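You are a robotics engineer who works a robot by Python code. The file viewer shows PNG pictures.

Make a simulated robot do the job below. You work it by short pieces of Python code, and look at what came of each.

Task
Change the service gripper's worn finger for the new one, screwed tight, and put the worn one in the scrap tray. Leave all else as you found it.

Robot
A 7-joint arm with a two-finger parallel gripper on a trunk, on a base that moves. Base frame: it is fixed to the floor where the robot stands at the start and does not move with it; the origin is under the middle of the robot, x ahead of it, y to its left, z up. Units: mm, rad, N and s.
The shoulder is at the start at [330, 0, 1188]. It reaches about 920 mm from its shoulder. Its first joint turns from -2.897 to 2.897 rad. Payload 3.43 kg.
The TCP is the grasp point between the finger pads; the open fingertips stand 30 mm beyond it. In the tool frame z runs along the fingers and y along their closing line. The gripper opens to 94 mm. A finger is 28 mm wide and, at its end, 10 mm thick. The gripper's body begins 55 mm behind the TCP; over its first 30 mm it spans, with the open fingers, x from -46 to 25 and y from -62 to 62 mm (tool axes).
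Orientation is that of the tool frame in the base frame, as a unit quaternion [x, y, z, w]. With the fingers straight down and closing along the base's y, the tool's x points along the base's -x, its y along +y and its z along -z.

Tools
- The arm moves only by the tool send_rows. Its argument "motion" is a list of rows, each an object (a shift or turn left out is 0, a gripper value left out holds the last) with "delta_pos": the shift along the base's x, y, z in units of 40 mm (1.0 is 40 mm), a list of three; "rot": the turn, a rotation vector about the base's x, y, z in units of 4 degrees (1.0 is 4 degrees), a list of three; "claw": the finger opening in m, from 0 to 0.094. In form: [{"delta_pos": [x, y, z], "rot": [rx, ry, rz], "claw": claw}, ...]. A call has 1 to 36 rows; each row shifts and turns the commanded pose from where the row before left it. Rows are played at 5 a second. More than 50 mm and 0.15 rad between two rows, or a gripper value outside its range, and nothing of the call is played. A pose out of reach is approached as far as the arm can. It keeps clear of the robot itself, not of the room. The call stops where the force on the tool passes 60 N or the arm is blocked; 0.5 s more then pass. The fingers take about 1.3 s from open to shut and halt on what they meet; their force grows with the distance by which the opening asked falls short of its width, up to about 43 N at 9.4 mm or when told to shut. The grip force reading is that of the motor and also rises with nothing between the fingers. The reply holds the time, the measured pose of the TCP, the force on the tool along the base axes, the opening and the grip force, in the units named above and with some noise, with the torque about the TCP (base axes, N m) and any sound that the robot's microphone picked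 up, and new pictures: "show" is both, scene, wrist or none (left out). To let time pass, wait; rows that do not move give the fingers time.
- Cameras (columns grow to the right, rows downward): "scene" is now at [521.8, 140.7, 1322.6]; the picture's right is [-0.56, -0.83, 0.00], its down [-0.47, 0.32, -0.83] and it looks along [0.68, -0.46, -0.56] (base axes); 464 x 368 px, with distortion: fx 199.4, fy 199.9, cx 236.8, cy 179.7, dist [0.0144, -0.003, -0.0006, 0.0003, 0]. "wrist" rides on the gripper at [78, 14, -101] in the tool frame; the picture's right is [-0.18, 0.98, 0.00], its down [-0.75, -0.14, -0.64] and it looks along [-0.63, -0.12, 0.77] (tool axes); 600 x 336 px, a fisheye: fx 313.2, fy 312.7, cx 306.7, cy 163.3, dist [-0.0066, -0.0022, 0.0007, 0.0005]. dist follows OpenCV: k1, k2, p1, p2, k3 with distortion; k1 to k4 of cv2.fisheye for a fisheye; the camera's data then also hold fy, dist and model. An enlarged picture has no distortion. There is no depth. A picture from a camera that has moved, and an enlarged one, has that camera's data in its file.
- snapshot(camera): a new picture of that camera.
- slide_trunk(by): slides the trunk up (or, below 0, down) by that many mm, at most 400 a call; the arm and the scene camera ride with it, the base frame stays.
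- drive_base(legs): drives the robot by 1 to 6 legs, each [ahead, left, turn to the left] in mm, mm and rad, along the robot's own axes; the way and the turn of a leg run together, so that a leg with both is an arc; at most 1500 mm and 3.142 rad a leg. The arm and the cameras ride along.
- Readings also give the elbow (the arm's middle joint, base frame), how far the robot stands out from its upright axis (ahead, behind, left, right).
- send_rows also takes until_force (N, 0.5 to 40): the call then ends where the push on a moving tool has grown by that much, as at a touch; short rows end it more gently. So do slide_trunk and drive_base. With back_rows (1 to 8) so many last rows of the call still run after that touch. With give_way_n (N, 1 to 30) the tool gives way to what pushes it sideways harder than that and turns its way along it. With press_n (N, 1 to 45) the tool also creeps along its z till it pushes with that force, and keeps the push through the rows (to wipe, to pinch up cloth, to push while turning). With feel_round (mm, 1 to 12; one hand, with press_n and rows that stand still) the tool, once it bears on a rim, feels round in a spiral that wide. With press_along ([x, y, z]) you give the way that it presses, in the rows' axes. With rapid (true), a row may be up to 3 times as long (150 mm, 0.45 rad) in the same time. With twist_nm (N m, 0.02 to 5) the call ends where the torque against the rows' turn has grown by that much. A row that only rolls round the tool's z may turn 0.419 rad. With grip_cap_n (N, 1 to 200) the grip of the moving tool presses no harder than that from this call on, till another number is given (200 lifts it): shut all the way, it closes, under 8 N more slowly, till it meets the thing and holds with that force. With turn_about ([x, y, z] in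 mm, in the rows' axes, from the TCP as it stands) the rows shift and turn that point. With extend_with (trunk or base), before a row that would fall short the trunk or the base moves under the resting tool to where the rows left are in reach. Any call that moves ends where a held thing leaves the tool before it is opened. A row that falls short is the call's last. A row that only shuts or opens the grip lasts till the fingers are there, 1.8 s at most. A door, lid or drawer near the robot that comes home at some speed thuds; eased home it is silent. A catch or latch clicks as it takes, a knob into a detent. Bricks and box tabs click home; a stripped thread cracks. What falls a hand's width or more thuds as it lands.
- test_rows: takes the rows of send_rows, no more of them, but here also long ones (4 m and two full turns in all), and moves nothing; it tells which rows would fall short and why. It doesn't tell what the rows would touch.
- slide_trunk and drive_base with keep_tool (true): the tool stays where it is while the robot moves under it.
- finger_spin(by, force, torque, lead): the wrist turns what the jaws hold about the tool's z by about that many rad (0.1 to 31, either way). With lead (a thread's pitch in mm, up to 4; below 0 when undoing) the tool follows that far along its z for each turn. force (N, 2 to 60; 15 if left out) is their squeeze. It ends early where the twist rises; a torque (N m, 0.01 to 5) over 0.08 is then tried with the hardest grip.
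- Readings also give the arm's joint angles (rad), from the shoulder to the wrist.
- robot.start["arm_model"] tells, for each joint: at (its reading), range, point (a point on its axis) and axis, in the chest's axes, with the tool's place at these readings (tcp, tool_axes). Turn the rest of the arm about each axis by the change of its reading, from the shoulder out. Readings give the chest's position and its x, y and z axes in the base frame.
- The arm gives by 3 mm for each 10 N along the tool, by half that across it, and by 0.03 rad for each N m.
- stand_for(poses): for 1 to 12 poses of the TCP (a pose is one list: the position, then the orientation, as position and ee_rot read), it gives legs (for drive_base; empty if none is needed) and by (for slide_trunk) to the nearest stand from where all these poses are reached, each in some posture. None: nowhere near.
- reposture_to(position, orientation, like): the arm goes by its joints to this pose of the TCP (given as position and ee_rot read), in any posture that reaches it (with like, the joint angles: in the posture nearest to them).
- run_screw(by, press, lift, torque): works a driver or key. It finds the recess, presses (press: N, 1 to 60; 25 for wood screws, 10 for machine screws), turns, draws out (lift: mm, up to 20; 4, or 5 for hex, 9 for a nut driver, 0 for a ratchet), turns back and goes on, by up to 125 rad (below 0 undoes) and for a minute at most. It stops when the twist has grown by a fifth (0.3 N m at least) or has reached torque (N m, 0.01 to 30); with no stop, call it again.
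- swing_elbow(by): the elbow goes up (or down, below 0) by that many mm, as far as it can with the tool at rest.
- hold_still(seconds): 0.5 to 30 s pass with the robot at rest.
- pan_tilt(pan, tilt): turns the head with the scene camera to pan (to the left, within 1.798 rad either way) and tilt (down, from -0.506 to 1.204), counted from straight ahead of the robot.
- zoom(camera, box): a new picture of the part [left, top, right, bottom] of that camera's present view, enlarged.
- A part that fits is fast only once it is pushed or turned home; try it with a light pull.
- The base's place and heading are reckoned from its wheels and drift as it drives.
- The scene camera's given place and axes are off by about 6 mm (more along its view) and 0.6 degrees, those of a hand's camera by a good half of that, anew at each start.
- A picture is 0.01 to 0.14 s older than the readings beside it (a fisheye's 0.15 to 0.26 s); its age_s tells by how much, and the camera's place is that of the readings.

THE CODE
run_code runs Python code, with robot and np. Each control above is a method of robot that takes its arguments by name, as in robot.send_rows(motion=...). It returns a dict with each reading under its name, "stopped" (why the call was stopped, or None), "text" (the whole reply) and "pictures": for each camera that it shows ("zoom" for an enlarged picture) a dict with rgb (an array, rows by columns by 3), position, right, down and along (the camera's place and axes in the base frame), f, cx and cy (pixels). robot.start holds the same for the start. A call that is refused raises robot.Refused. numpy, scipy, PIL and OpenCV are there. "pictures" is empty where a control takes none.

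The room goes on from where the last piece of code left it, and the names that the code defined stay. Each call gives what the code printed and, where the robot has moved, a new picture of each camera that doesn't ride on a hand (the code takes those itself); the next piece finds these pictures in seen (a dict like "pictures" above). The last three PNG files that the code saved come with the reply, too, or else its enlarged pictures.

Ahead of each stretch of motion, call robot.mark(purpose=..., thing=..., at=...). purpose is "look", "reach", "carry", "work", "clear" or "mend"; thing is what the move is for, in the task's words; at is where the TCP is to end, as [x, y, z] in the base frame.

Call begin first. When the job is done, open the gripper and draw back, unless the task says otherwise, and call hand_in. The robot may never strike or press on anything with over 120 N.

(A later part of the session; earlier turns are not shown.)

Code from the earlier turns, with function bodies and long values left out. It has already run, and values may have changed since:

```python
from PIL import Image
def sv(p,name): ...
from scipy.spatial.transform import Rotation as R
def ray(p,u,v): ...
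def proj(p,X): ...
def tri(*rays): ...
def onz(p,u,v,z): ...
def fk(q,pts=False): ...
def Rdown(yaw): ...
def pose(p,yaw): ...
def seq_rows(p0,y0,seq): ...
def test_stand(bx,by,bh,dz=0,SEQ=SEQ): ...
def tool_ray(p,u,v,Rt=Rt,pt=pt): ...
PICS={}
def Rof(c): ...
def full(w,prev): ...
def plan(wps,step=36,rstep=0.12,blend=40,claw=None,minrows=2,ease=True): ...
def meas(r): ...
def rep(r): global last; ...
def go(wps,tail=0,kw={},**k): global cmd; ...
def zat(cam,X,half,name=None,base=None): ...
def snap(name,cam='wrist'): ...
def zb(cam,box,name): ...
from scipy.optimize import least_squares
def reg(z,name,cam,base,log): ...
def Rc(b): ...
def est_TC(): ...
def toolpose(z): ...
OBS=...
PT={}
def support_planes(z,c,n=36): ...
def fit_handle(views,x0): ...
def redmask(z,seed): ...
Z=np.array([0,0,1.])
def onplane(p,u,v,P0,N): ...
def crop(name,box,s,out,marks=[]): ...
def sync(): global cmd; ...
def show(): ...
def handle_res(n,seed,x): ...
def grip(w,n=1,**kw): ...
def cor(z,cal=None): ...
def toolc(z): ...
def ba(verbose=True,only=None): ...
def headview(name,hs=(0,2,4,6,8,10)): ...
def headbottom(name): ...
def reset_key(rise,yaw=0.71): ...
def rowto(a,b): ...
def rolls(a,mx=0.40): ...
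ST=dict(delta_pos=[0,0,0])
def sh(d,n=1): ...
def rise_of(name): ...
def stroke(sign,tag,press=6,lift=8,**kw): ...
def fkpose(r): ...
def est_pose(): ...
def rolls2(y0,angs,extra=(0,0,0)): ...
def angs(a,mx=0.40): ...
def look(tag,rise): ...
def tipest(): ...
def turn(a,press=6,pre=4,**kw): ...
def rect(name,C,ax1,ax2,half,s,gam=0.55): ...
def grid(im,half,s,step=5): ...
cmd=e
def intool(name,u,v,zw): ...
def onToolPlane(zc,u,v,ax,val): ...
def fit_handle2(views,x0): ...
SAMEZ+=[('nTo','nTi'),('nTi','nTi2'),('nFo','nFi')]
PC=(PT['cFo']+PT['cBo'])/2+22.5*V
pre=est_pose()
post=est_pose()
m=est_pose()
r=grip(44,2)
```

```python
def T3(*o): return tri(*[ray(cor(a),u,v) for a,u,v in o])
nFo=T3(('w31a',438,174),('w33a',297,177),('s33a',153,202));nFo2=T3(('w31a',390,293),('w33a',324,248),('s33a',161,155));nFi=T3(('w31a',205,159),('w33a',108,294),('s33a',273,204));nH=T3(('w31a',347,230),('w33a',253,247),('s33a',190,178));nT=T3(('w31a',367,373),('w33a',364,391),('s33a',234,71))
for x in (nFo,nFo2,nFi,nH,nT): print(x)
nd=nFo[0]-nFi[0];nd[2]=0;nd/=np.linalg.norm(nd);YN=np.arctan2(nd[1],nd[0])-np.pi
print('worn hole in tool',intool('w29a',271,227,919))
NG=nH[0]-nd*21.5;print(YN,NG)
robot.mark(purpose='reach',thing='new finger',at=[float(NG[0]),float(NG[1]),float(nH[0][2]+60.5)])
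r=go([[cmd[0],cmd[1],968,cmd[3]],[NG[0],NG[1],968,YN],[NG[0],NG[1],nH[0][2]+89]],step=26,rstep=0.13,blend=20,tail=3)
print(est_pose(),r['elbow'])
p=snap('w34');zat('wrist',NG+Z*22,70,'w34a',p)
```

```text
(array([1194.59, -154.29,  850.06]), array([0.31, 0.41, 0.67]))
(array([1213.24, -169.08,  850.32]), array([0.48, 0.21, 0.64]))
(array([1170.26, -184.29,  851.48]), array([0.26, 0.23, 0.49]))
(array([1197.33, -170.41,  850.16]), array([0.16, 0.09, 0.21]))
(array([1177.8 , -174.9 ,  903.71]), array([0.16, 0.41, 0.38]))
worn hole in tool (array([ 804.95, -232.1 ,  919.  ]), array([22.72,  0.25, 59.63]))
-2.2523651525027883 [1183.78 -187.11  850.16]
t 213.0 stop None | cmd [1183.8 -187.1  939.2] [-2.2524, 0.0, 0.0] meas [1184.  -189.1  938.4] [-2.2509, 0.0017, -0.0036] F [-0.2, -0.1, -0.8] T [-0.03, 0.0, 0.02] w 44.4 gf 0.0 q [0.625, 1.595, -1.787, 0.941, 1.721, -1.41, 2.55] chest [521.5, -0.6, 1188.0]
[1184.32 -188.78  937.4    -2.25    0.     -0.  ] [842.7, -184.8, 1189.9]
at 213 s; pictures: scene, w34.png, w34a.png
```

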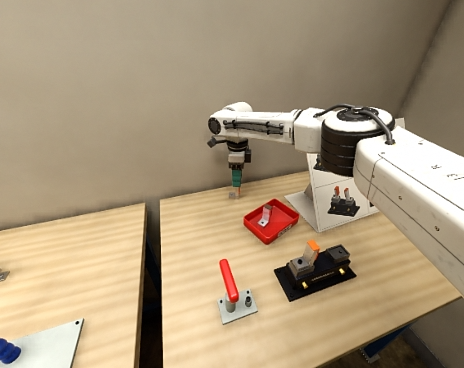

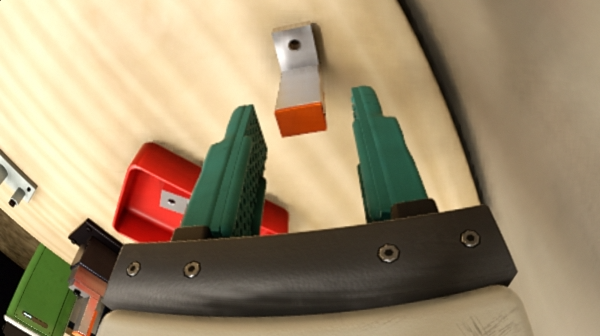

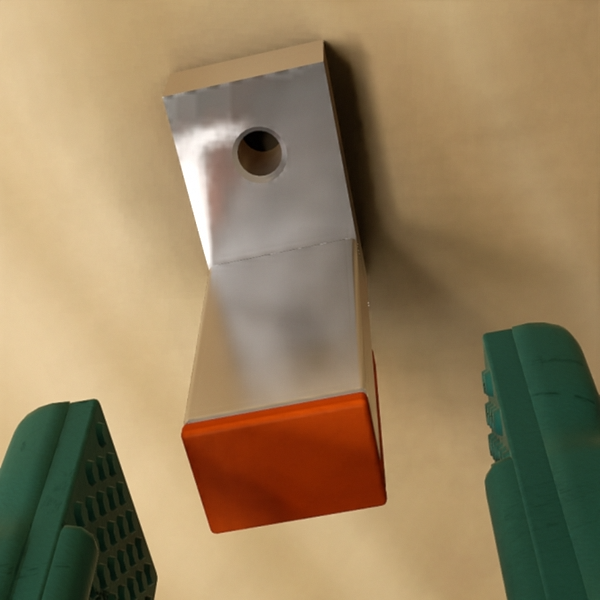

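```python
FM=dict(h=(0,0,0),fl=(11,-11.8,0),fr=(11,11.8,0),ul=(-15.5,-11.8,0),ur=(-15.5,11.8,0),tl=(-15.5,-11.7,-52.2),tr=(-15.5,11.7,-52.2),bl=(11,-11.8,12),br=(11,11.8,12))
def fit_tool(obs,model,x0,level=False):
    rs=[];M=[]
    for n,k,u,v in obs:
        Rm,t=toolc(n);o,d=ray(cor(n),u,v);rs.append((Rm.T@(o-t),Rm.T@d));M.append(model[k])
    O=np.array([a for a,b in rs]);D=np.array([b for a,b in rs]);M=np.array(M,float);dn=Rm.T@(-Z)
    def f(x):
        Rx=R.from_rotvec(x[3:]);return np.r_[np.cross(Rx.apply(M)+x[:3]-O,D).ravel(),(Rx.apply([0,0,1])-dn)*(60 if level else 2)]
    s=least_squares(f,np.r_[x0,0,0,0]);print('pos',s.x[:3],'rot mrad',s.x[3:]*1000,'res',np.linalg.norm(s.fun[:-3].reshape(-1,3),axis=1));return s.x
fit_tool([('w28a','h',279,141.5),('w28a','fl',185,80),('w28a','fr',346,49),('w28a','ul',227,253),('w28a','ur',372,227),('w28a','tl',203,410),('w28a','tr',388,379)],FM,[22,0,88],True)
xw=fit_tool([('w29a','h',271,227),('w29a','fl',121,135),('w29a','fr',376,87),('w29a','ul',187,395),('w29a','ur',416,356)],FM,[22,0,60],True)
xn=fit_tool([('w34a','h',260,154),('w34a','fl',162,96),('w34a','fr',324,62),('w34a','ul',209,266),('w34a','ur',355,238),('w34a','tl',181,434),('w34a','tr',367,399)],FM,[22,0,88],True)
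Rm,t=toolc('w34a');print(Rm@(xn[:3]-[22,0,xw[2]]))
```

```text
pos [22.45 -1.78 89.88] rot mrad [ 4.39 -3.83  4.46] res [0.14 0.21 0.26 0.07 0.09 0.23 0.35]
pos [21.97  0.04 61.66] rot mrad [3.59 0.34 4.06] res [0.03 0.21 0.2  0.14 0.12]
pos [19.85 -3.95 86.26] rot mrad [  1.08  -5.   -15.82] res [0.08 0.29 0.29 0.09 0.04 0.22 0.33]
[ -4.37   0.86 -24.61]
at 213 s; pictures: none, as the robot has not moved
```

```python
e=cmd[:3]+[-4.4,0.9,-24.6]
r=go([[e[0],e[1],cmd[2]-10,YN+0.015,-0.001,0.003],list(e)],step=10,blend=6,claw=36,tail=1)
r=grip(0,3)
print(est_pose())
p=snap('w35');zb('wrist',[255,20,355,120],'w35a');zb('wrist',[255,85,365,195],'w35b')
```

```text
t 214.3 stop None | cmd [1179.4 -186.2  914.6] [-2.2374, -0.001, 0.003] meas [1179.4 -187.   914.2] [-2.2375, 0.0018, 0.0009] F [0.1, 0.8, 0.0] T [-0.02, -0.02, 0.01] w 36.2 gf 0.0 q [0.637, 1.581, -1.831, 0.974, 1.73, -1.361, 2.553] chest [520.7, -0.2, 1188.1]
t 215.5 stop None | cmd [1179.4 -186.2  914.6] [-2.2374, -0.001, 0.003] meas [1179.9 -187.7  914.3] [-2.2375, 0.0009, -0.0018] F [0.4, -0.1, -0.9] T [0.0, 0.0, -0.03] w 23.3 gf 43.0 q [0.635, 1.583, -1.831, 0.972, 1.73, -1.361, 2.553] chest [520.7, -0.2, 1188.1]
[1179.64 -187.6   914.9    -2.24    0.     -0.  ]
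at 216 s; pictures: scene, w35.png, w35a.png, w35b.png
```

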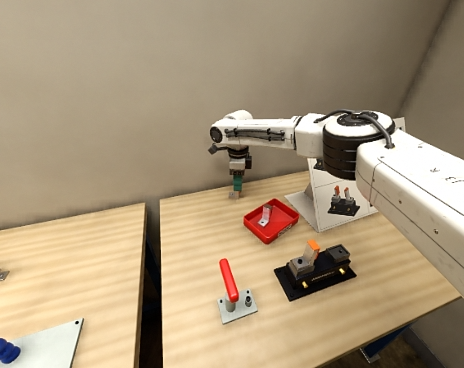

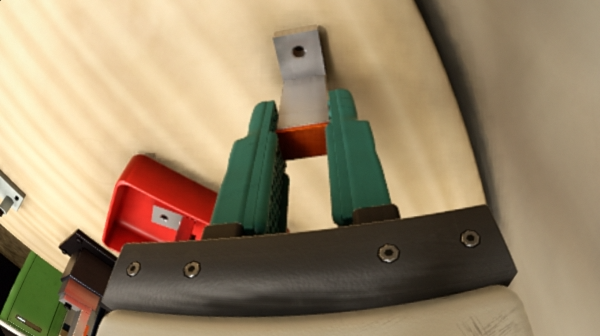

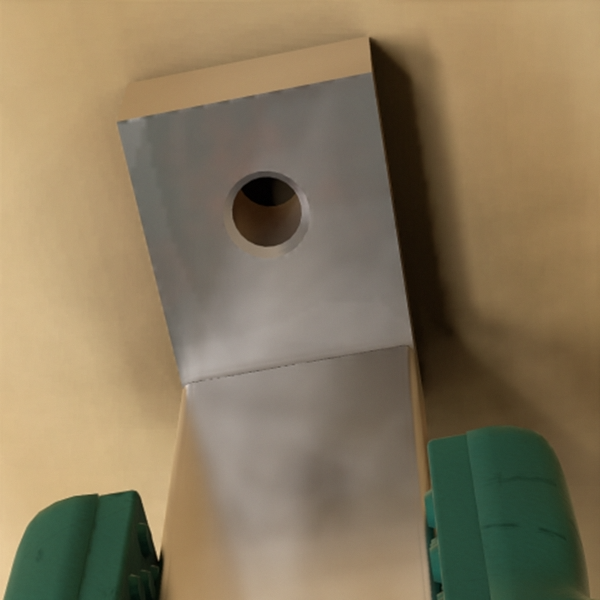

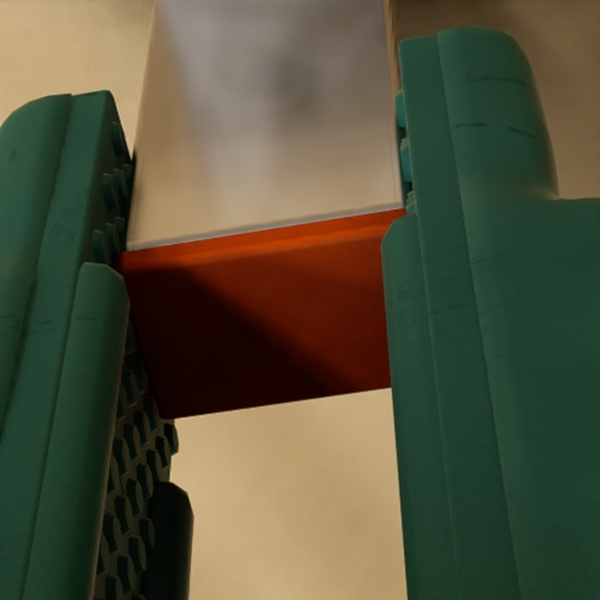

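```python
xn=fit_tool([('w35a','h',266.5,215),('w35a','fl',117,122),('w35a','fr',372,73),('w35a','ul',183,384),('w35a','ur',412,345)],FM,[22,0,60],True)
robot.mark(purpose='carry',thing='new finger',at=[811,-209,980])
r=go([[cmd[0],cmd[1],985,cmd[3]],[1012,-203,1050,-0.4,0,0]],step=30,rstep=0.14,blend=35)
print(est_pose())
r=robot.drive_base(legs=[[-190,0,0]]);rep(r);assert not r['stopped']
print(est_pose(),r['robot x, y, heading'],r['chest axes']);cmd[0]-=190
p=snap('w36');zat('wrist',PC,42,'w36a',p);zat('scene',PC,20,'s36a');zat('scene',PT['tube'],22,'s36b')
for n in ('w36a','s36a'):print(n,proj(cor(n),[T3(*OBS[k])[0] for k in ('thole','cFo','cBo','cFi','pFR')]))
print(proj(cor('s36b'),[PT['sscrL'],PT['sscrR']]))
```

```text
pos [23.07 -0.16 62.05] rot mrad [ 0.67 -0.63  4.37] res [0.02 0.18 0.17 0.11 0.09]
t 219.4 stop None | cmd [1012. -203. 1050.] [-0.4, 0.0, 0.0] meas [1012.9 -205.1 1049.3] [-0.3987, 0.0035, -0.0028] F [0.8, -0.9, -0.2] T [-0.01, 0.02, 0.02] w 23.3 gf 42.9 q [1.194, 1.789, -1.576, 1.848, 1.782, -1.503, 1.045] chest [520.7, -0.2, 1188.5]
[1012.42 -205.63 1049.39   -0.4     0.     -0.  ]
t 221.2 stop None | cmd [1012. -203. 1050.] [-0.4, 0.0, 0.0] meas [ 818.7 -206.7 1048.2] [-0.4007, 0.0059, -0.0012] F [-1.4, -0.4, -0.7] T [-0.02, 0.03, -0.01] w 23.3 gf 43.8 q [1.194, 1.789, -1.576, 1.848, 1.782, -1.503, 1.047] chest [326.6, -1.8, 1186.9]
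[ 818.47 -207.05 1048.36   -0.4     0.     -0.  ] [-2.7, -1.9, -0.003] [[1.0, -0.0026, -0.0003], [0.0026, 1.0, 0.0001], [0.0003, -0.0001, 1.0]]
w36a [[254.5  361.57]
 [ 95.66 277.73]
 [193.91 505.62]
 [442.58 172.53]
 [ 34.81  77.21]]
s36a [[227.8  155.28]
 [293.5  161.57]
 [246.89 103.2 ]
 [167.54 195.14]
 [323.23 315.84]]
[[196.16 208.46]
 [381.86 160.68]]
at 221 s; pictures: scene, w36a.png, s36a.png, s36b.png
```

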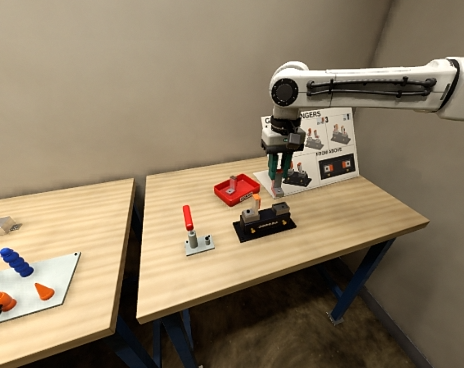

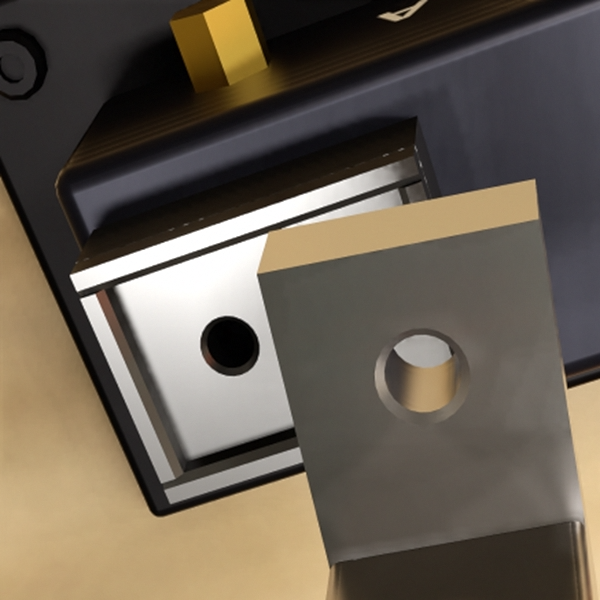

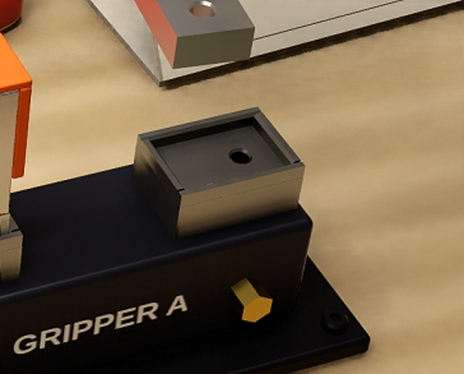

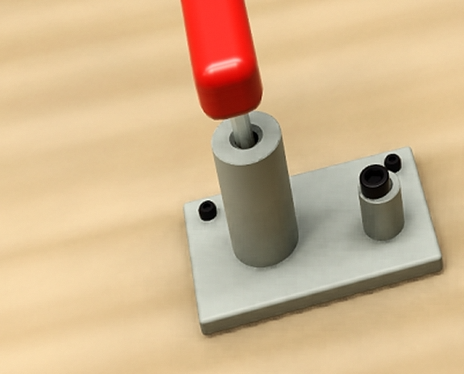

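```python
kt=PT['keytip'].copy()
ba(only=['thole','cFo','cBo','cFi','screwR','park','tube','fFo','fBo']);PT['keytip']=kt
PT0={k:v.copy() for k,v in PT.items()}
NOBS=[('w36a','thole',230,346),('w36a','cFo',70,276),('w36a','cBo',169,505),('w36a','cFi',414,156),('w36a','pFR',10,67),('s36a','thole',240,156),('s36a','cFo',306,165),('s36a','cBo',258,106.5),('s36a','cFi',179.5,196),('s36b','sscrL',207.5,206.5),('s36b','sscrR',393,159.5)]
def register(NOBS):
    rs=[ray(cor(n),u,v) for n,k,u,v in NOBS];c=PT0['thole']
    T=lambda x,P:R.from_euler('z',x[3]).apply(P-c)+c+x[:3]
    def f(x): return np.r_[np.concatenate([np.cross(T(x,PT0[o[1]])-a,b) for o,(a,b) in zip(NOBS,rs)]),x[2]*5]
    s=least_squares(f,np.zeros(4));print(np.round(s.x,4).tolist(),np.linalg.norm(s.fun[:-1].reshape(-1,3),axis=1))
    for k in OBS: PT[k]=T(s.x,PT0[k])
    return s.x
xr=register(NOBS)
print(PT['thole'],PT['screwR'])
for a,b in (('cFo','cBo'),('fFo','fBo')): d=PT[b]-PT[a];print(np.arctan2(d[1],d[0]))
for a,b in (('cFo','cFi'),('screwR','screwL'),('pFR','pFL')): d=PT[b]-PT[a];print(np.arctan2(d[1],d[0])-np.pi/2)
```

```text
[  3.89   3.21 -18.6 ] [-9.59 -0.99 -0.21] sd [2.18 1.87 1.36] [3.3  3.58 1.6 ]
[ 0.54 -2.01  0.65] [ 0.51 -2.66 -2.01] sd [0.37 0.6  0.9 ] [2.72 1.97 1.6 ]
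('wrist', 36) [-0.   -0.49 -0.12] [5.13 0.01 0.29]
screwR [ 804.86 -230.33  924.44] sd [0.35 0.31 0.95] [0.07 0.12 0.09 0.19]
park [856.12   8.99 868.15] sd [0.48 0.42 1.07] [0.14 0.15 0.11 0.11 0.06 0.18]
tube [872.62  44.83 900.31] sd [0.56 0.41 1.11] [0.19 0.24 0.55 0.05 0.28]
fFo [ 790.26 -237.61  918.99] sd [0.27 0.27 0.91] [0.23 0.38 0.1  0.15 0.07 0.07 0.07 0.09]
fBo [ 813.07 -244.2   919.01] sd [0.27 0.27 0.91] [0.13 0.13 0.19 0.18 0.14 0.09]
cFo [ 785.92 -239.96  912.01] sd [0.29 0.28 0.94] [0.08 0.17 0.05 0.09 0.51 0.63 0.12 0.31]
cBo [ 815.47 -248.52  912.01] sd [0.27 0.27 0.94] [0.12 0.12 0.   0.12 0.03 0.43 0.24 0.29]
thole [ 804.75 -230.43  906.41] sd [0.48 0.58 1.58] [0.01 0.1 ]
cFi [ 798.38 -196.67  912.  ] sd [0.36 0.34 0.95] [0.04 0.39]
[-2.197, -2.896, -0.0369, -0.003] [0.3  0.46 0.34 0.11 0.42 0.17 0.49 0.57 0.54 0.32 0.36]
[ 802.55 -233.32  906.37] [ 802.67 -233.23  924.41]
-0.28484855252680774
-0.2842497088392418
-0.2833989331019422
-0.28028167313228214
-0.28279247275687514
at 221 s; pictures: none, as the robot has not moved
```

```python
th=-0.283;U=np.array([np.cos(th),np.sin(th),0]);V=np.array([-np.sin(th),np.cos(th),0]);YG=1.290
m=est_pose();cmd[:3]=m[:3]+[-0.3,0.5,0.8];cmd[3]=-0.398
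H=np.r_[(PT['thole'][:2]+PT['screwR'][:2])/2,919]
E=H-Rdown(YG).apply(xn[:3]);print(E)
r=go([[E[0],E[1],1025,YG],[E[0],E[1],E[2]+9.5]],step=16,rstep=0.14,blend=10,tail=3)
print(est_pose())
p=snap('w37');zb('wrist',[255,10,355,110],'w37a');zat('scene',PC+Z*5,18,'s37a')
```

```text
[ 808.85 -211.06  981.05]
t 225.7 stop None | cmd [ 808.8 -211.1  990.6] [1.29, 0.0, 0.0] meas [ 808.  -210.3  989.4] [1.2814, 0.0004, 0.0028] F [0.4, -1.2, -0.6] T [0.0, 0.01, 0.01] w 23.3 gf 42.6 q [1.22, 1.628, -1.595, 1.901, 1.621, -1.532, -0.607] chest [326.9, -1.0, 1186.0]
[ 808.02 -210.02  989.53    1.28    0.      0.  ]
at 226 s; pictures: scene, w37.png, w37a.png, s37a.png
```

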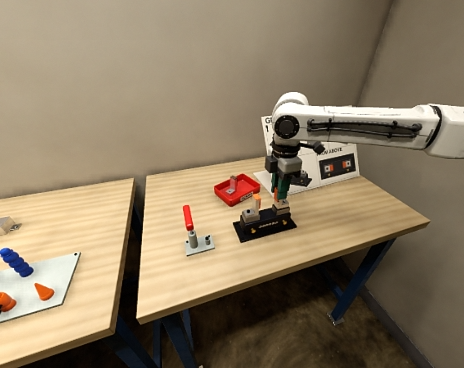

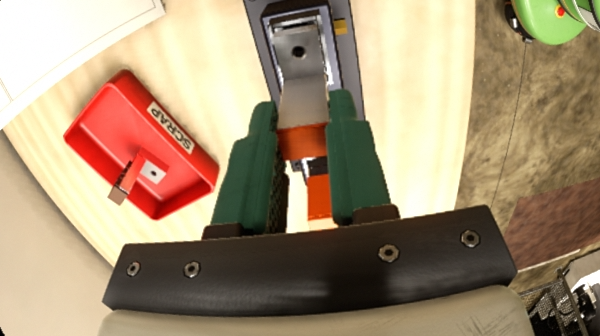

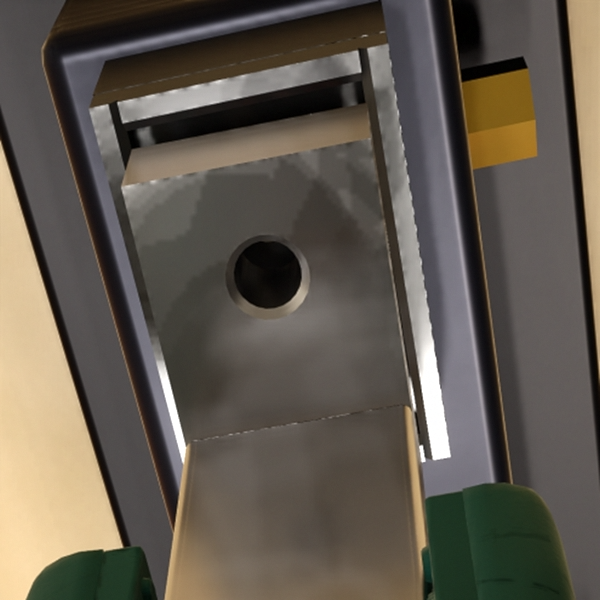

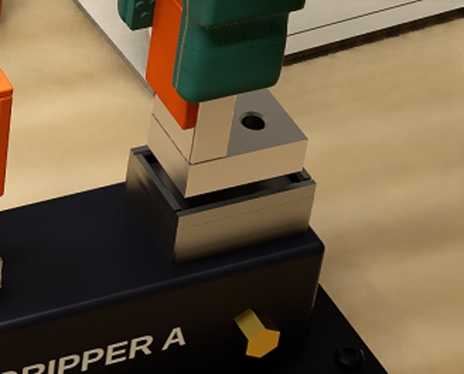

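```python
Bm=np.stack([-V,-U,-Z],1)
PM={k:Bm.T@(PT[k]-H) for k in ('cFo','cBo','cFi','fFo','fBo')};print(PM)
xp0=fit_tool([('w29a','cFo',404,17),('w29a','cBo',85,79)],PM,[22,0,60],True)
xp=fit_tool([('w37a','cFo',387,44),('w37a','cBo',90,107),('w37a','cFi',451,457)],PM,[22,0,70],True)
xf=fit_tool([('w37a','h',267.5,277),('w37a','fl',122,186),('w37a','fr',370,138),('w37a','ul',186,441),('w37a','ur',411,404)],FM,[22,0,60],True)
for n,k,u,v in [('w37a','cFo',387,44),('w37a','cBo',90,107),('w37a','cFi',451,457),('w29a','cFo',404,17),('w29a','cBo',85,79)]:
    Rm,t=toolc(n);print(n,k,onToolPlane(cor(n),u,v,2,7+(71 if n=='w37a' else 61.66))-PM[k])
zc=cor('s37a')
pk_=np.mean([onz(zc,u,v,912)-PT[k] for k,u,v in [('cFo',316.5,182),('cFi',177,217)]],0)
for hgt in (8,9,10):
    ft=np.mean([onz(zc,u,v,919+hgt)-(H+Bm@np.array(FM[k])) for k,u,v in [('fr',308,139),('h',253,121),('fl',270,89)]],0)
    print(hgt,(ft-pk_)@U,(ft-pk_)@V)
```

```text
{'cFo': array([14.43, 15.51,  7.03]), 'cBo': array([ 14.49, -15.26,   7.02]), 'cFi': array([-30.62,  15.49,   7.04]), 'fFo': array([10.97, 11.98,  0.05]), 'fBo': array([ 11.  , -11.76,   0.03])}
pos [22.04 -0.1  62.37] rot mrad [ 3.62 -0.3   4.08] res [0. 0.]
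pos [23.33 -0.64 72.03] rot mrad [  6.39   0.49 -11.28] res [0.06 0.05 0.04]
pos [23.46 -0.05 61.57] rot mrad [6.3  1.06 4.05] res [0.06 0.16 0.12 0.22 0.17]
w37a cFo [23.73 -0.9  70.97]
w37a cBo [23.43 -0.66 70.98]
w37a cFi [24.06 -0.31 70.96]
w29a cFo [22.17 -0.07 61.63]
w29a cBo [22.27  0.06 61.64]
8 -0.4090603675369689 -0.352780570576096
9 -1.3843346563629313 0.36136187438214346
10 -2.359608945188961 1.0755043193403435
at 226 s; pictures: none, as the robot has not moved
```

```python
e=cmd.copy();e[:3]+=0.3*U-Z*3;e[3]+=0.013
r=robot.send_rows(motion=[rowto(cmd,e)]);cmd=e;rep(r)
r=robot.send_rows(motion=[ST]*9,press_n=10);rep(r);print(r['text'].split('head pan')[1]);print(est_pose())
p=snap('w38');zb('wrist',[255,20,355,120],'w38a');zat('scene',PC+Z*5,18,'s38a')
```

```text
t 226.4 stop None | cmd [ 809.1 -211.1  987.6] [1.303, 0.0, 0.0] meas [ 808.4 -211.8  986.8] [1.2998, 0.0048, 0.0036] F [0.4, -0.1, -0.4] T [0.03, -0.02, 0.01] w 23.3 gf 43.1 q [1.22, 1.623, -1.599, 1.901, 1.616, -1.529, -0.625] chest [327.0, -1.0, 1185.9]
t 228.4 stop None | cmd [ 809.1 -211.1  987.6] [1.303, 0.0, 0.0] meas [ 808.9 -211.8  979.6] [1.3014, 0.0, 0.0] F [-0.5, -0.6, 8.9] T [-0.12, 0.04, 0.0] w 23.3 gf 43.1 q [1.22, 1.611, -1.609, 1.902, 1.597, -1.525, -0.623] chest [326.7, -1.0, 1186.1]
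, tilt: [-0.599, 0.599]
[ 808.26 -210.85  979.92    1.3    -0.      0.  ]
at 228 s; pictures: scene, w38.png, w38a.png, s38a.png
```

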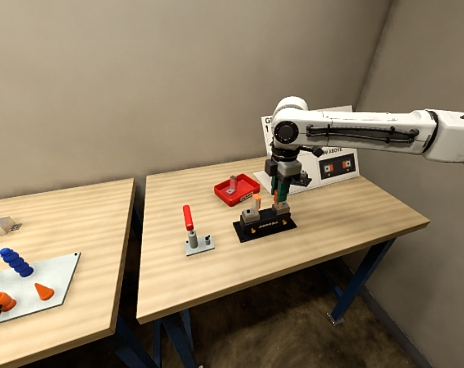

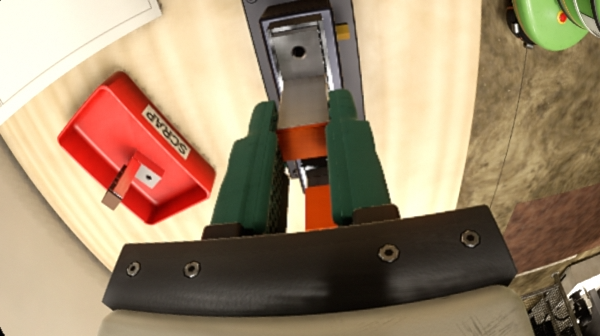

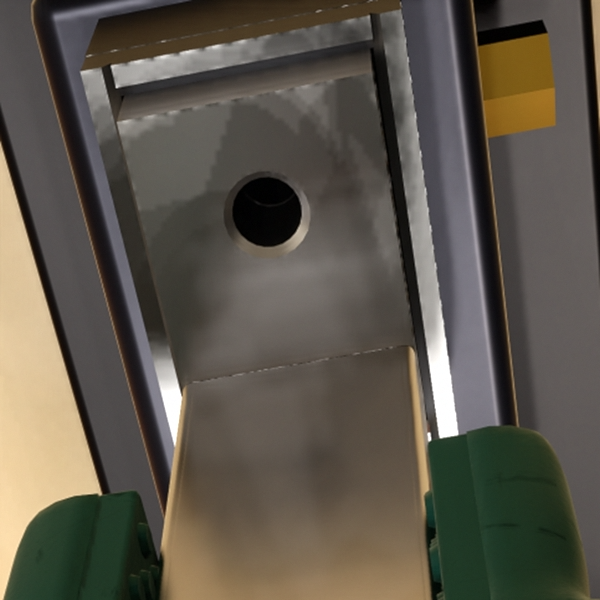

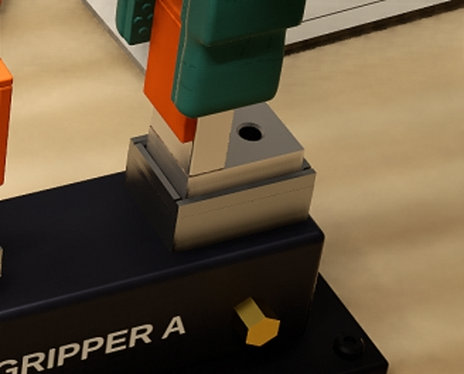

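```python
ph0=T3(('w27a',314,412),('s28a',297.5,153));print(ph0,ph0[0]-PT0['park'])
PH=PT['park']+ph0[0]-PT0['park']
robot.mark(purpose='clear',thing='new finger',at=[809,-211,1030])
r=grip(40)
m=est_pose();cmd[:3]=m[:3]-[0,0,0.3];cmd[3]=1.302;print(m)
tl=0.11*U;o=np.r_[0,0,0,YG,tl[0],tl[1]];ax=-Rof(o).apply([0,0,1])
G=PH-Rof(o).apply([-7,0,22.3]);print(G)
r=go([[cmd[0],cmd[1],1012]],step=20)
robot.mark(purpose='reach',thing='screw',at=[float(x) for x in G])
r=go([[812,-200,1035],[838,-35,1035,YG,tl[0],tl[1]],list(G+ax*60),list(G+ax*12)],step=34,blend=26,claw=22,tail=3)
print(est_pose())
p=snap('w39');z=zat('wrist',PH,45,'w39a',p);zat('scene',PT['park']+Z*45,32,'s39a');zat('scene',PC+Z*20,22,'s39b')
print(proj(cor(z),[PH,PT['park']]))
```

```text
(array([855.93,  10.53, 874.57]), array([0.27, 0.27])) [-0.19  1.53  6.43]
t 229.6 stop None | cmd [ 809.1 -211.1  987.6] [1.303, 0.0, 0.0] meas [ 809.4 -212.   979.3] [1.3014, 0.0, 0.0] F [0.0, 0.3, 0.4] T [0.02, -0.03, 0.03] w 40.2 gf 0.1 q [1.22, 1.611, -1.609, 1.901, 1.597, -1.525, -0.623] chest [326.9, -1.0, 1185.9]
[ 808.67 -211.04  979.58    1.3    -0.      0.  ]
[851.83  -1.56 895.93]
t 231.5 stop None | cmd [ 808.7 -211.  1012. ] [1.302, 0.0, 0.0] meas [ 807.5 -212.7 1008.1] [1.3014, 0.0, 0.0] F [0.0, 0.6, -0.2] T [0.0, 0.03, 0.02] w 40.2 gf 0.1 q [1.227, 1.644, -1.557, 1.904, 1.644, -1.564, -0.623] chest [326.9, -1.0, 1186.0]
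t 234.6 stop None | cmd [851.5  -2.8 907.9] [1.29, 0.1056, -0.0307] meas [852.6  -2.2 905.2] [1.2866, 0.1076, -0.0268] F [1.1, 0.2, 0.9] T [-0.03, 0.0, 0.01] w 22.5 gf 0.0 q [0.86, 1.475, -1.7, 1.899, 1.47, -1.374, -0.243] chest [327.4, -2.6, 1186.8]
[852.5   -2.26 905.21   1.29   0.11  -0.03]
[[295.7  336.17]
 [282.31 270.86]]
at 235 s; pictures: scene, w39a.png, s39a.png, s39b.png
```

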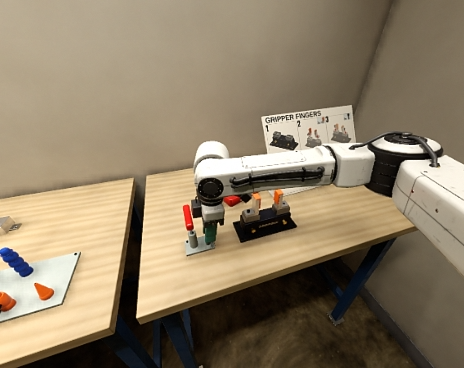

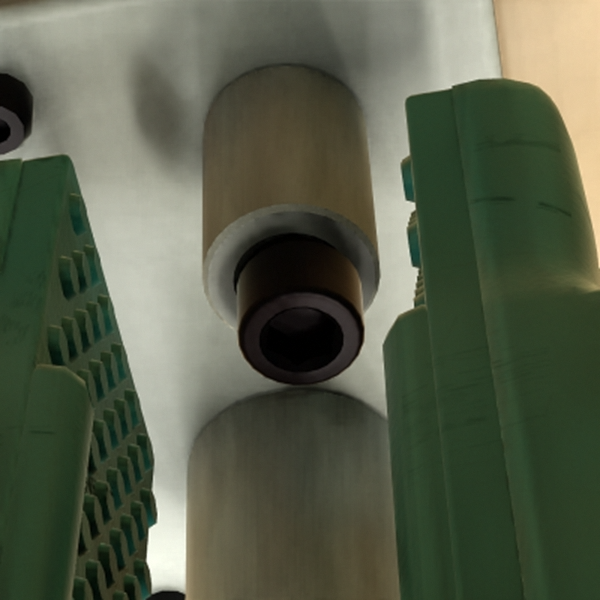

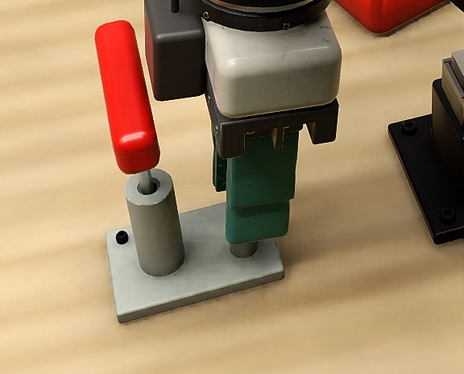

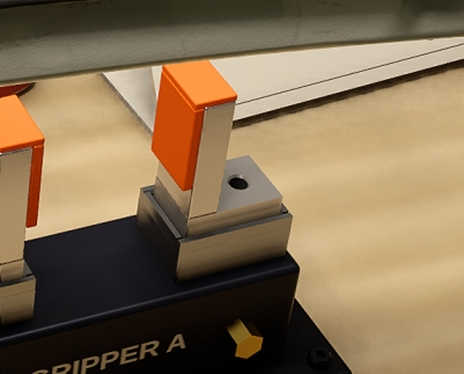

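```python
cmd[2]-=2.7
Rm,t=toolc('w39a');zc=cor('w39a')
o,d=ray(zc,301.5,338);hp=onz(zc,301.5,338,PH[2]);print(Rm.T@(hp-t),'dist',np.linalg.norm(hp-o),'by dia',zc['f']*10/126.5*149.1/151.2)
print('park',intool('w39a',292,273,PT['park'][2]))
hc=np.array([874.56,46.5,960.3])+PT['tube']-PT0['tube']
print('handle centre in tool',Rm.T@(hc-t),t)
crop('w39a',(190,190,400,400),3,'a.png',[(301.5,338),(292,273)])
```

```text
[-5.46  1.21 30.55] dist 155.1794452870356 by dia 157.18533157663592
park (array([854.04,   6.48, 868.11]), array([-3.42,  0.86, 36.79]))
handle centre in tool [-54.21  -6.67 -50.31] [852.96  -1.   904.29]
at 235 s; pictures: a.png
```

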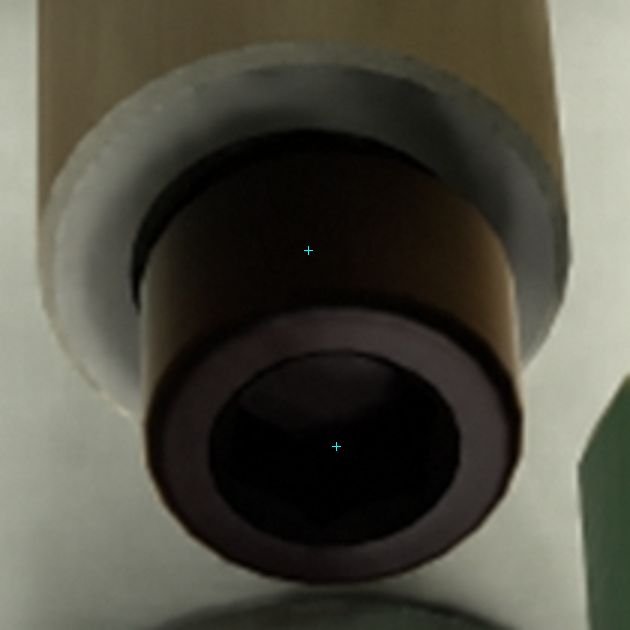

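```python
hw=cmd[:3]+Rof(cmd).apply([-6.2,1.1,31.8])
e=cmd.copy();e[4:]=(0.135*U)[:2];e[:3]=hw-Rof(e).apply([-7.8,0,23.9]);ax=-Rof(e).apply([0,0,1])
r=go([list(e)],step=4,claw=18,tail=3)
print(est_pose())
p=snap('w40');z=zat('wrist',PH,45,'w40a',p);zat('scene',PT['park']+Z*45,32,'s40a')
```

```text
t 236.3 stop None | cmd [850.   -3.8 896.9] [1.29, 0.1296, -0.0377] meas [849.3  -4.4 895.2] [1.2906, 0.131, -0.0342] F [0.0, -0.4, 0.8] T [0.01, 0.0, 0.04] w 18.4 gf 0.0 q [0.878, 1.461, -1.719, 1.908, 1.456, -1.339, -0.251] chest [327.6, -2.8, 1185.6]
[849.63  -4.33 895.38   1.29   0.13  -0.03]
at 236 s; pictures: scene, w40.png, w40a.png, s40a.png
```

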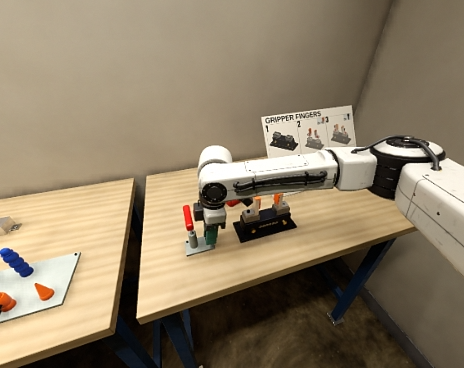

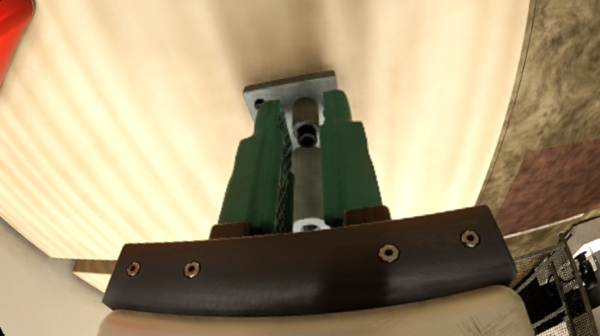

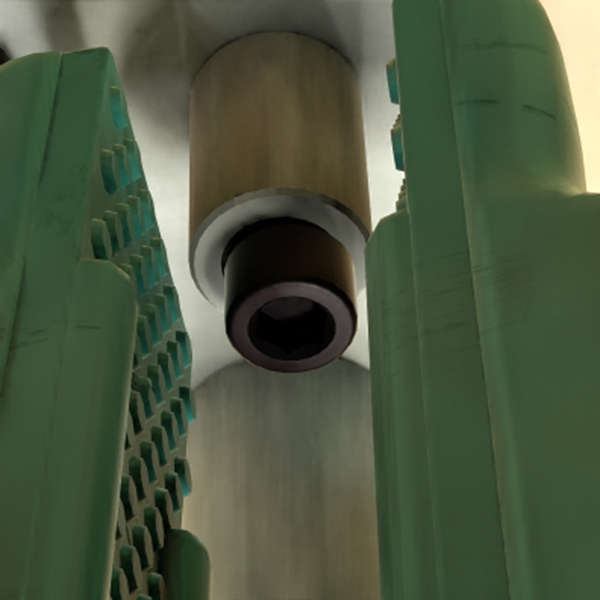

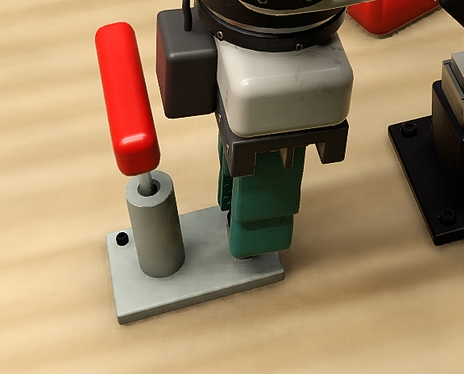

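```python
Rm,t=toolc('w40a');zc=cor('w40a');o,d=ray(zc,291.5,327);hp=onz(zc,291.5,327,PH[2]);print(Rm.T@(hp-t),'dist',np.linalg.norm(hp-o),'by dia',zc['f']*10/132.5*149.1/151.2)
rows=sh(ax*1.2)+[dict(claw=0.0)]*2
r=robot.send_rows(motion=rows,grip_cap_n=25);cmd[:3]+=ax*1.2;rep(r);print(est_pose())
p=snap('w41');Rm,t=toolpose(p);z=zat('wrist',t+Rm@[-6,0,35],45,'w41a',p)
```

```text
[-8.06 -1.12 23.  ] dist 150.64339948550827 by dia 151.43689727463314
t 237.6 stop None | cmd [850.   -3.9 898.1] [1.29, 0.1296, -0.0377] meas [849.8  -4.1 897.6] [1.2906, 0.1342, -0.0318] F [-0.4, -0.9, 1.7] T [0.02, -0.05, 0.03] w 8.8 gf 28.1 q [0.878, 1.463, -1.716, 1.908, 1.459, -1.34, -0.253] chest [327.6, -2.8, 1185.7]
[849.53  -4.29 896.92   1.29   0.13  -0.03]
at 238 s; pictures: scene, w41.png, w41a.png
```

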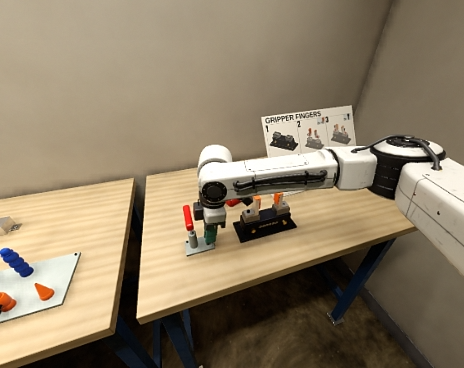

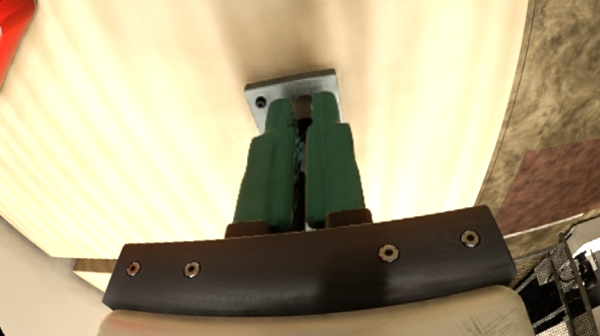

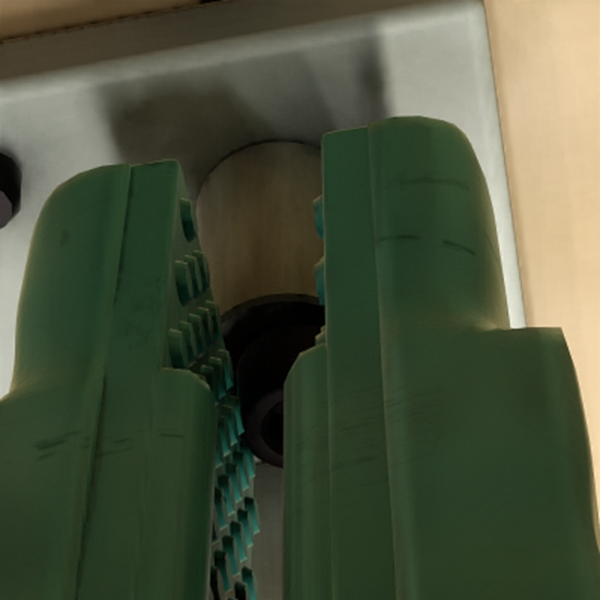

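```python
STIP=np.array([-4.6,0,46.2]);tl=0.16*U;o=np.r_[0,0,0,YG,tl[0],tl[1]]
A=H+Z*7-Rof(o).apply(STIP)
robot.mark(purpose='carry',thing='screw',at=[float(A[0]),float(A[1]),float(A[2]-19)])
r=robot.send_rows(motion=sh([0,0,18],4),until_force=7);rep(r);assert not r['stopped'];cmd[2]+=18
r=go([[cmd[0]-2,cmd[1]-6,965],[838,-35,1040],[A[0]-1,A[1]-4,1040,YG,tl[0],tl[1]],[A[0],A[1],A[2]+25],list(A)],step=32,blend=26,tail=3)
print(est_pose())
p=snap('w42');Rm,t=toolpose(p);z=zat('wrist',t+Rm@[-4,0,42],45,'w42a',p);zat('scene',H+Z*10,16,'s42a')
print(proj(cor(z),[H,t+Rm@STIP]),proj(cor('s42a'),[H,t+Rm@STIP]))
```

```text
t 238.8 stop None | cmd [850.   -3.9 898.1] [1.29, 0.1296, -0.0377] meas [849.3  -5.5 915.4] [1.2906, 0.1342, -0.0318] F [0.2, 0.1, -0.1] T [-0.02, -0.02, -0.03] w 8.8 gf 27.2 q [0.883, 1.484, -1.684, 1.92, 1.487, -1.365, -0.25] chest [327.6, -2.8, 1185.7]
t 242.5 stop None | cmd [ 799.3 -244.7  970.9] [1.29, 0.1536, -0.0447] meas [ 798.9 -244.9  971.1] [1.289, 0.153, -0.0403] F [-0.2, -0.1, 0.2] T [0.03, 0.03, 0.0] w 8.8 gf 27.6 q [1.321, 1.532, -1.55, 1.845, 1.655, -1.492, -0.771] chest [328.0, -2.8, 1184.5]
[ 798.89 -244.88  970.61    1.29    0.15   -0.04]
[[286.17 259.84]
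 [297.22 313.75]] [[193.01 175.12]
 [196.03 157.36]]
at 243 s; pictures: scene, w42.png, w42a.png, s42a.png
```

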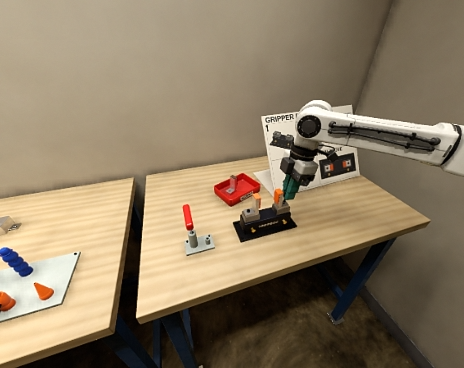

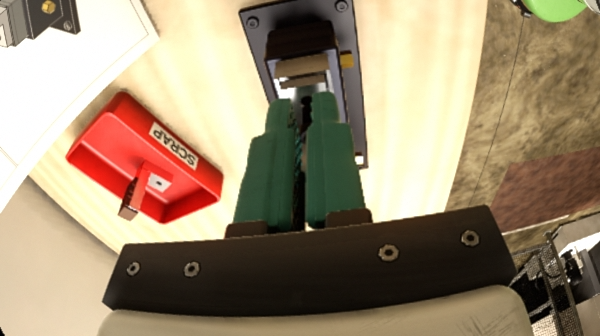

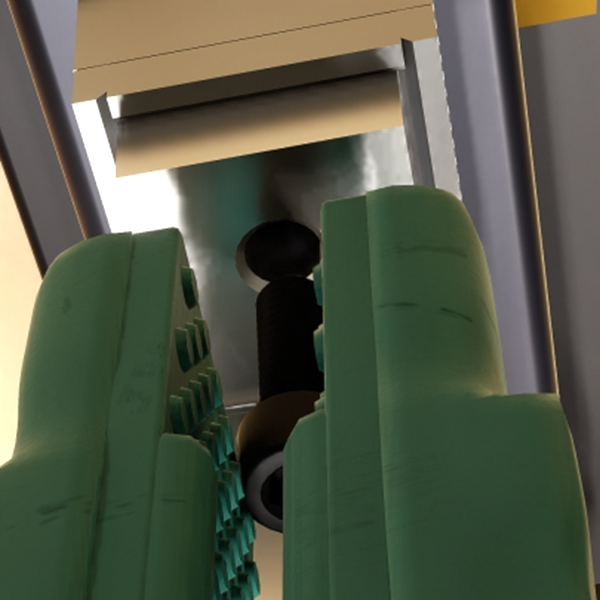

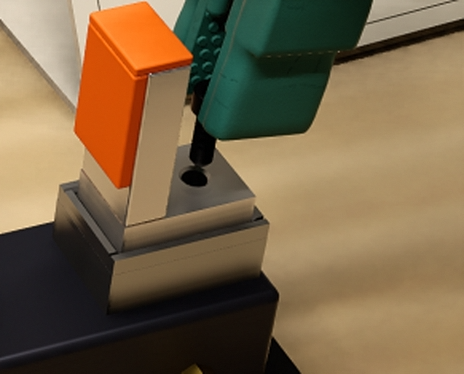

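```python
hole=T3(('w42a',283,255),('s42a',194,177));tip=T3(('w42a',291,301),('s42a',201,158.5));print(hole,tip,tip[0]-hole[0],(tip[0]-hole[0])@U,(tip[0]-hole[0])@V)
Rm,t=toolc('w42a');print('tip in tool',Rm.T@(tip[0]-t))
tp=onToolPlane(cor('w42a'),291,301,2,46.0);hd=onToolPlane(cor('w42a'),301,488,2,24.5);print(tp,hd,np.linalg.norm(tp-hd))
a_=Rm@(hd-tp);a_/=np.linalg.norm(a_);print('axis',a_@U,a_@V,'offset',Rm@tp+t-onz(cor('w42a'),283,255,919))
crop('s42a',(160,80,240,200),7,'a.png',np.r_[proj(cor('s42a'),[hole[0]+Z*k for k in range(0,31,5)]),[[201,158.5]]])
im=(255*(np.asarray(PICS['w42a']['rgb'])/255.)**0.45).astype(np.uint8)[200:560,200:380]
Image.fromarray(im).resize((540,1080),Image.BICUBIC).save('b.png')
```

```text
(array([ 802.58, -233.56,  918.42]), array([0.21, 0.21])) (array([ 801.81, -233.91,  925.31]), array([0.33, 0.33])) [-0.77 -0.35  6.89] -0.6427771399660885 -0.5488389486249613
tip in tool [-3.23 -0.04 46.46]
[-3.21 -0.26 46.  ] [-7.01 -0.17 24.5 ] 21.832849425860655
axis 0.0020435995016590183 0.017151014732257913 offset [-0.61 -0.2   6.75]
at 243 s; pictures: a.png, b.png
```

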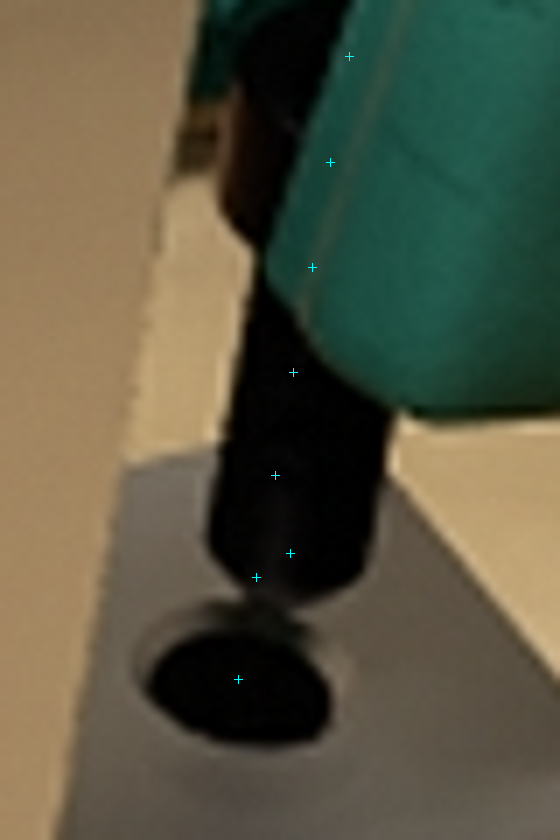

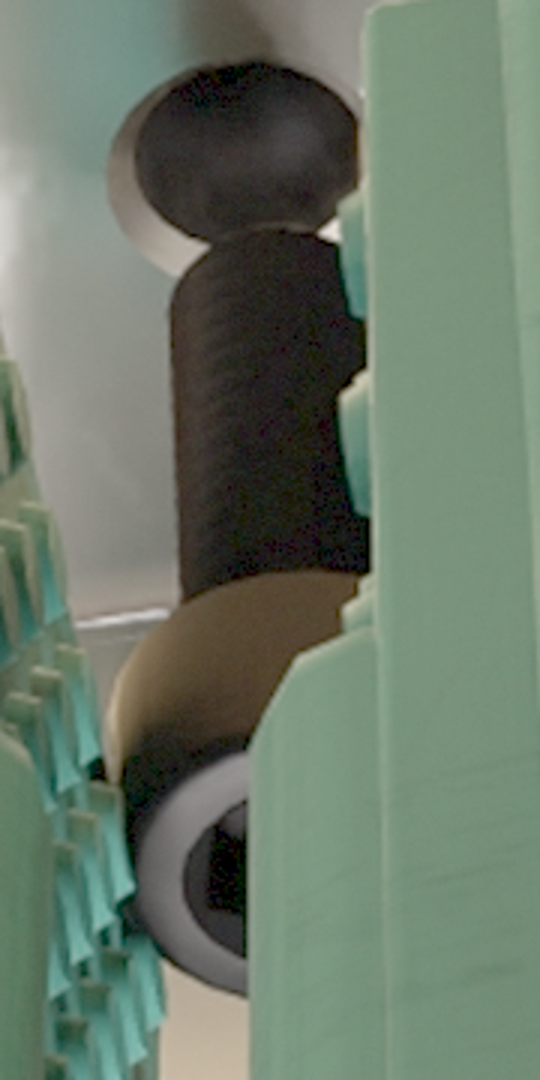

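```python
r=robot.send_rows(motion=sh([0.75,0.3,-3])+sh([0,0,-12],5)+sh([0,0,-6],5)+[ST]*2,until_force=3);rep(r);m=est_pose();print(m)
p=snap('w43');Rm,t=toolpose(p);z=zat('wrist',t+Rm@[-4,0,42],45,'w43a',p);zat('scene',H+Z*10,16,'s43a')
```

```text
t 245.2 stop stopped in row 11: the force on the tool changed by as much as was asked; the commanded pose now lies on the row's line, as far along as the tool got | cmd [ 799.3 -244.7  970.9] [1.29, 0.1536, -0.0447] meas [ 798.4 -244.8  953.2] [1.2874, 0.1546, -0.0392] F [-1.0, 0.2, 1.3] T [0.01, 0.05, 0.0] w 8.8 gf 27.7 q [1.318, 1.503, -1.573, 1.84, 1.62, -1.478, -0.775] chest [328.0, -2.7, 1184.5]
[ 799.31 -244.78  952.74    1.29    0.15   -0.04]
at 245 s; pictures: scene, w43.png, w43a.png, s43a.png
```

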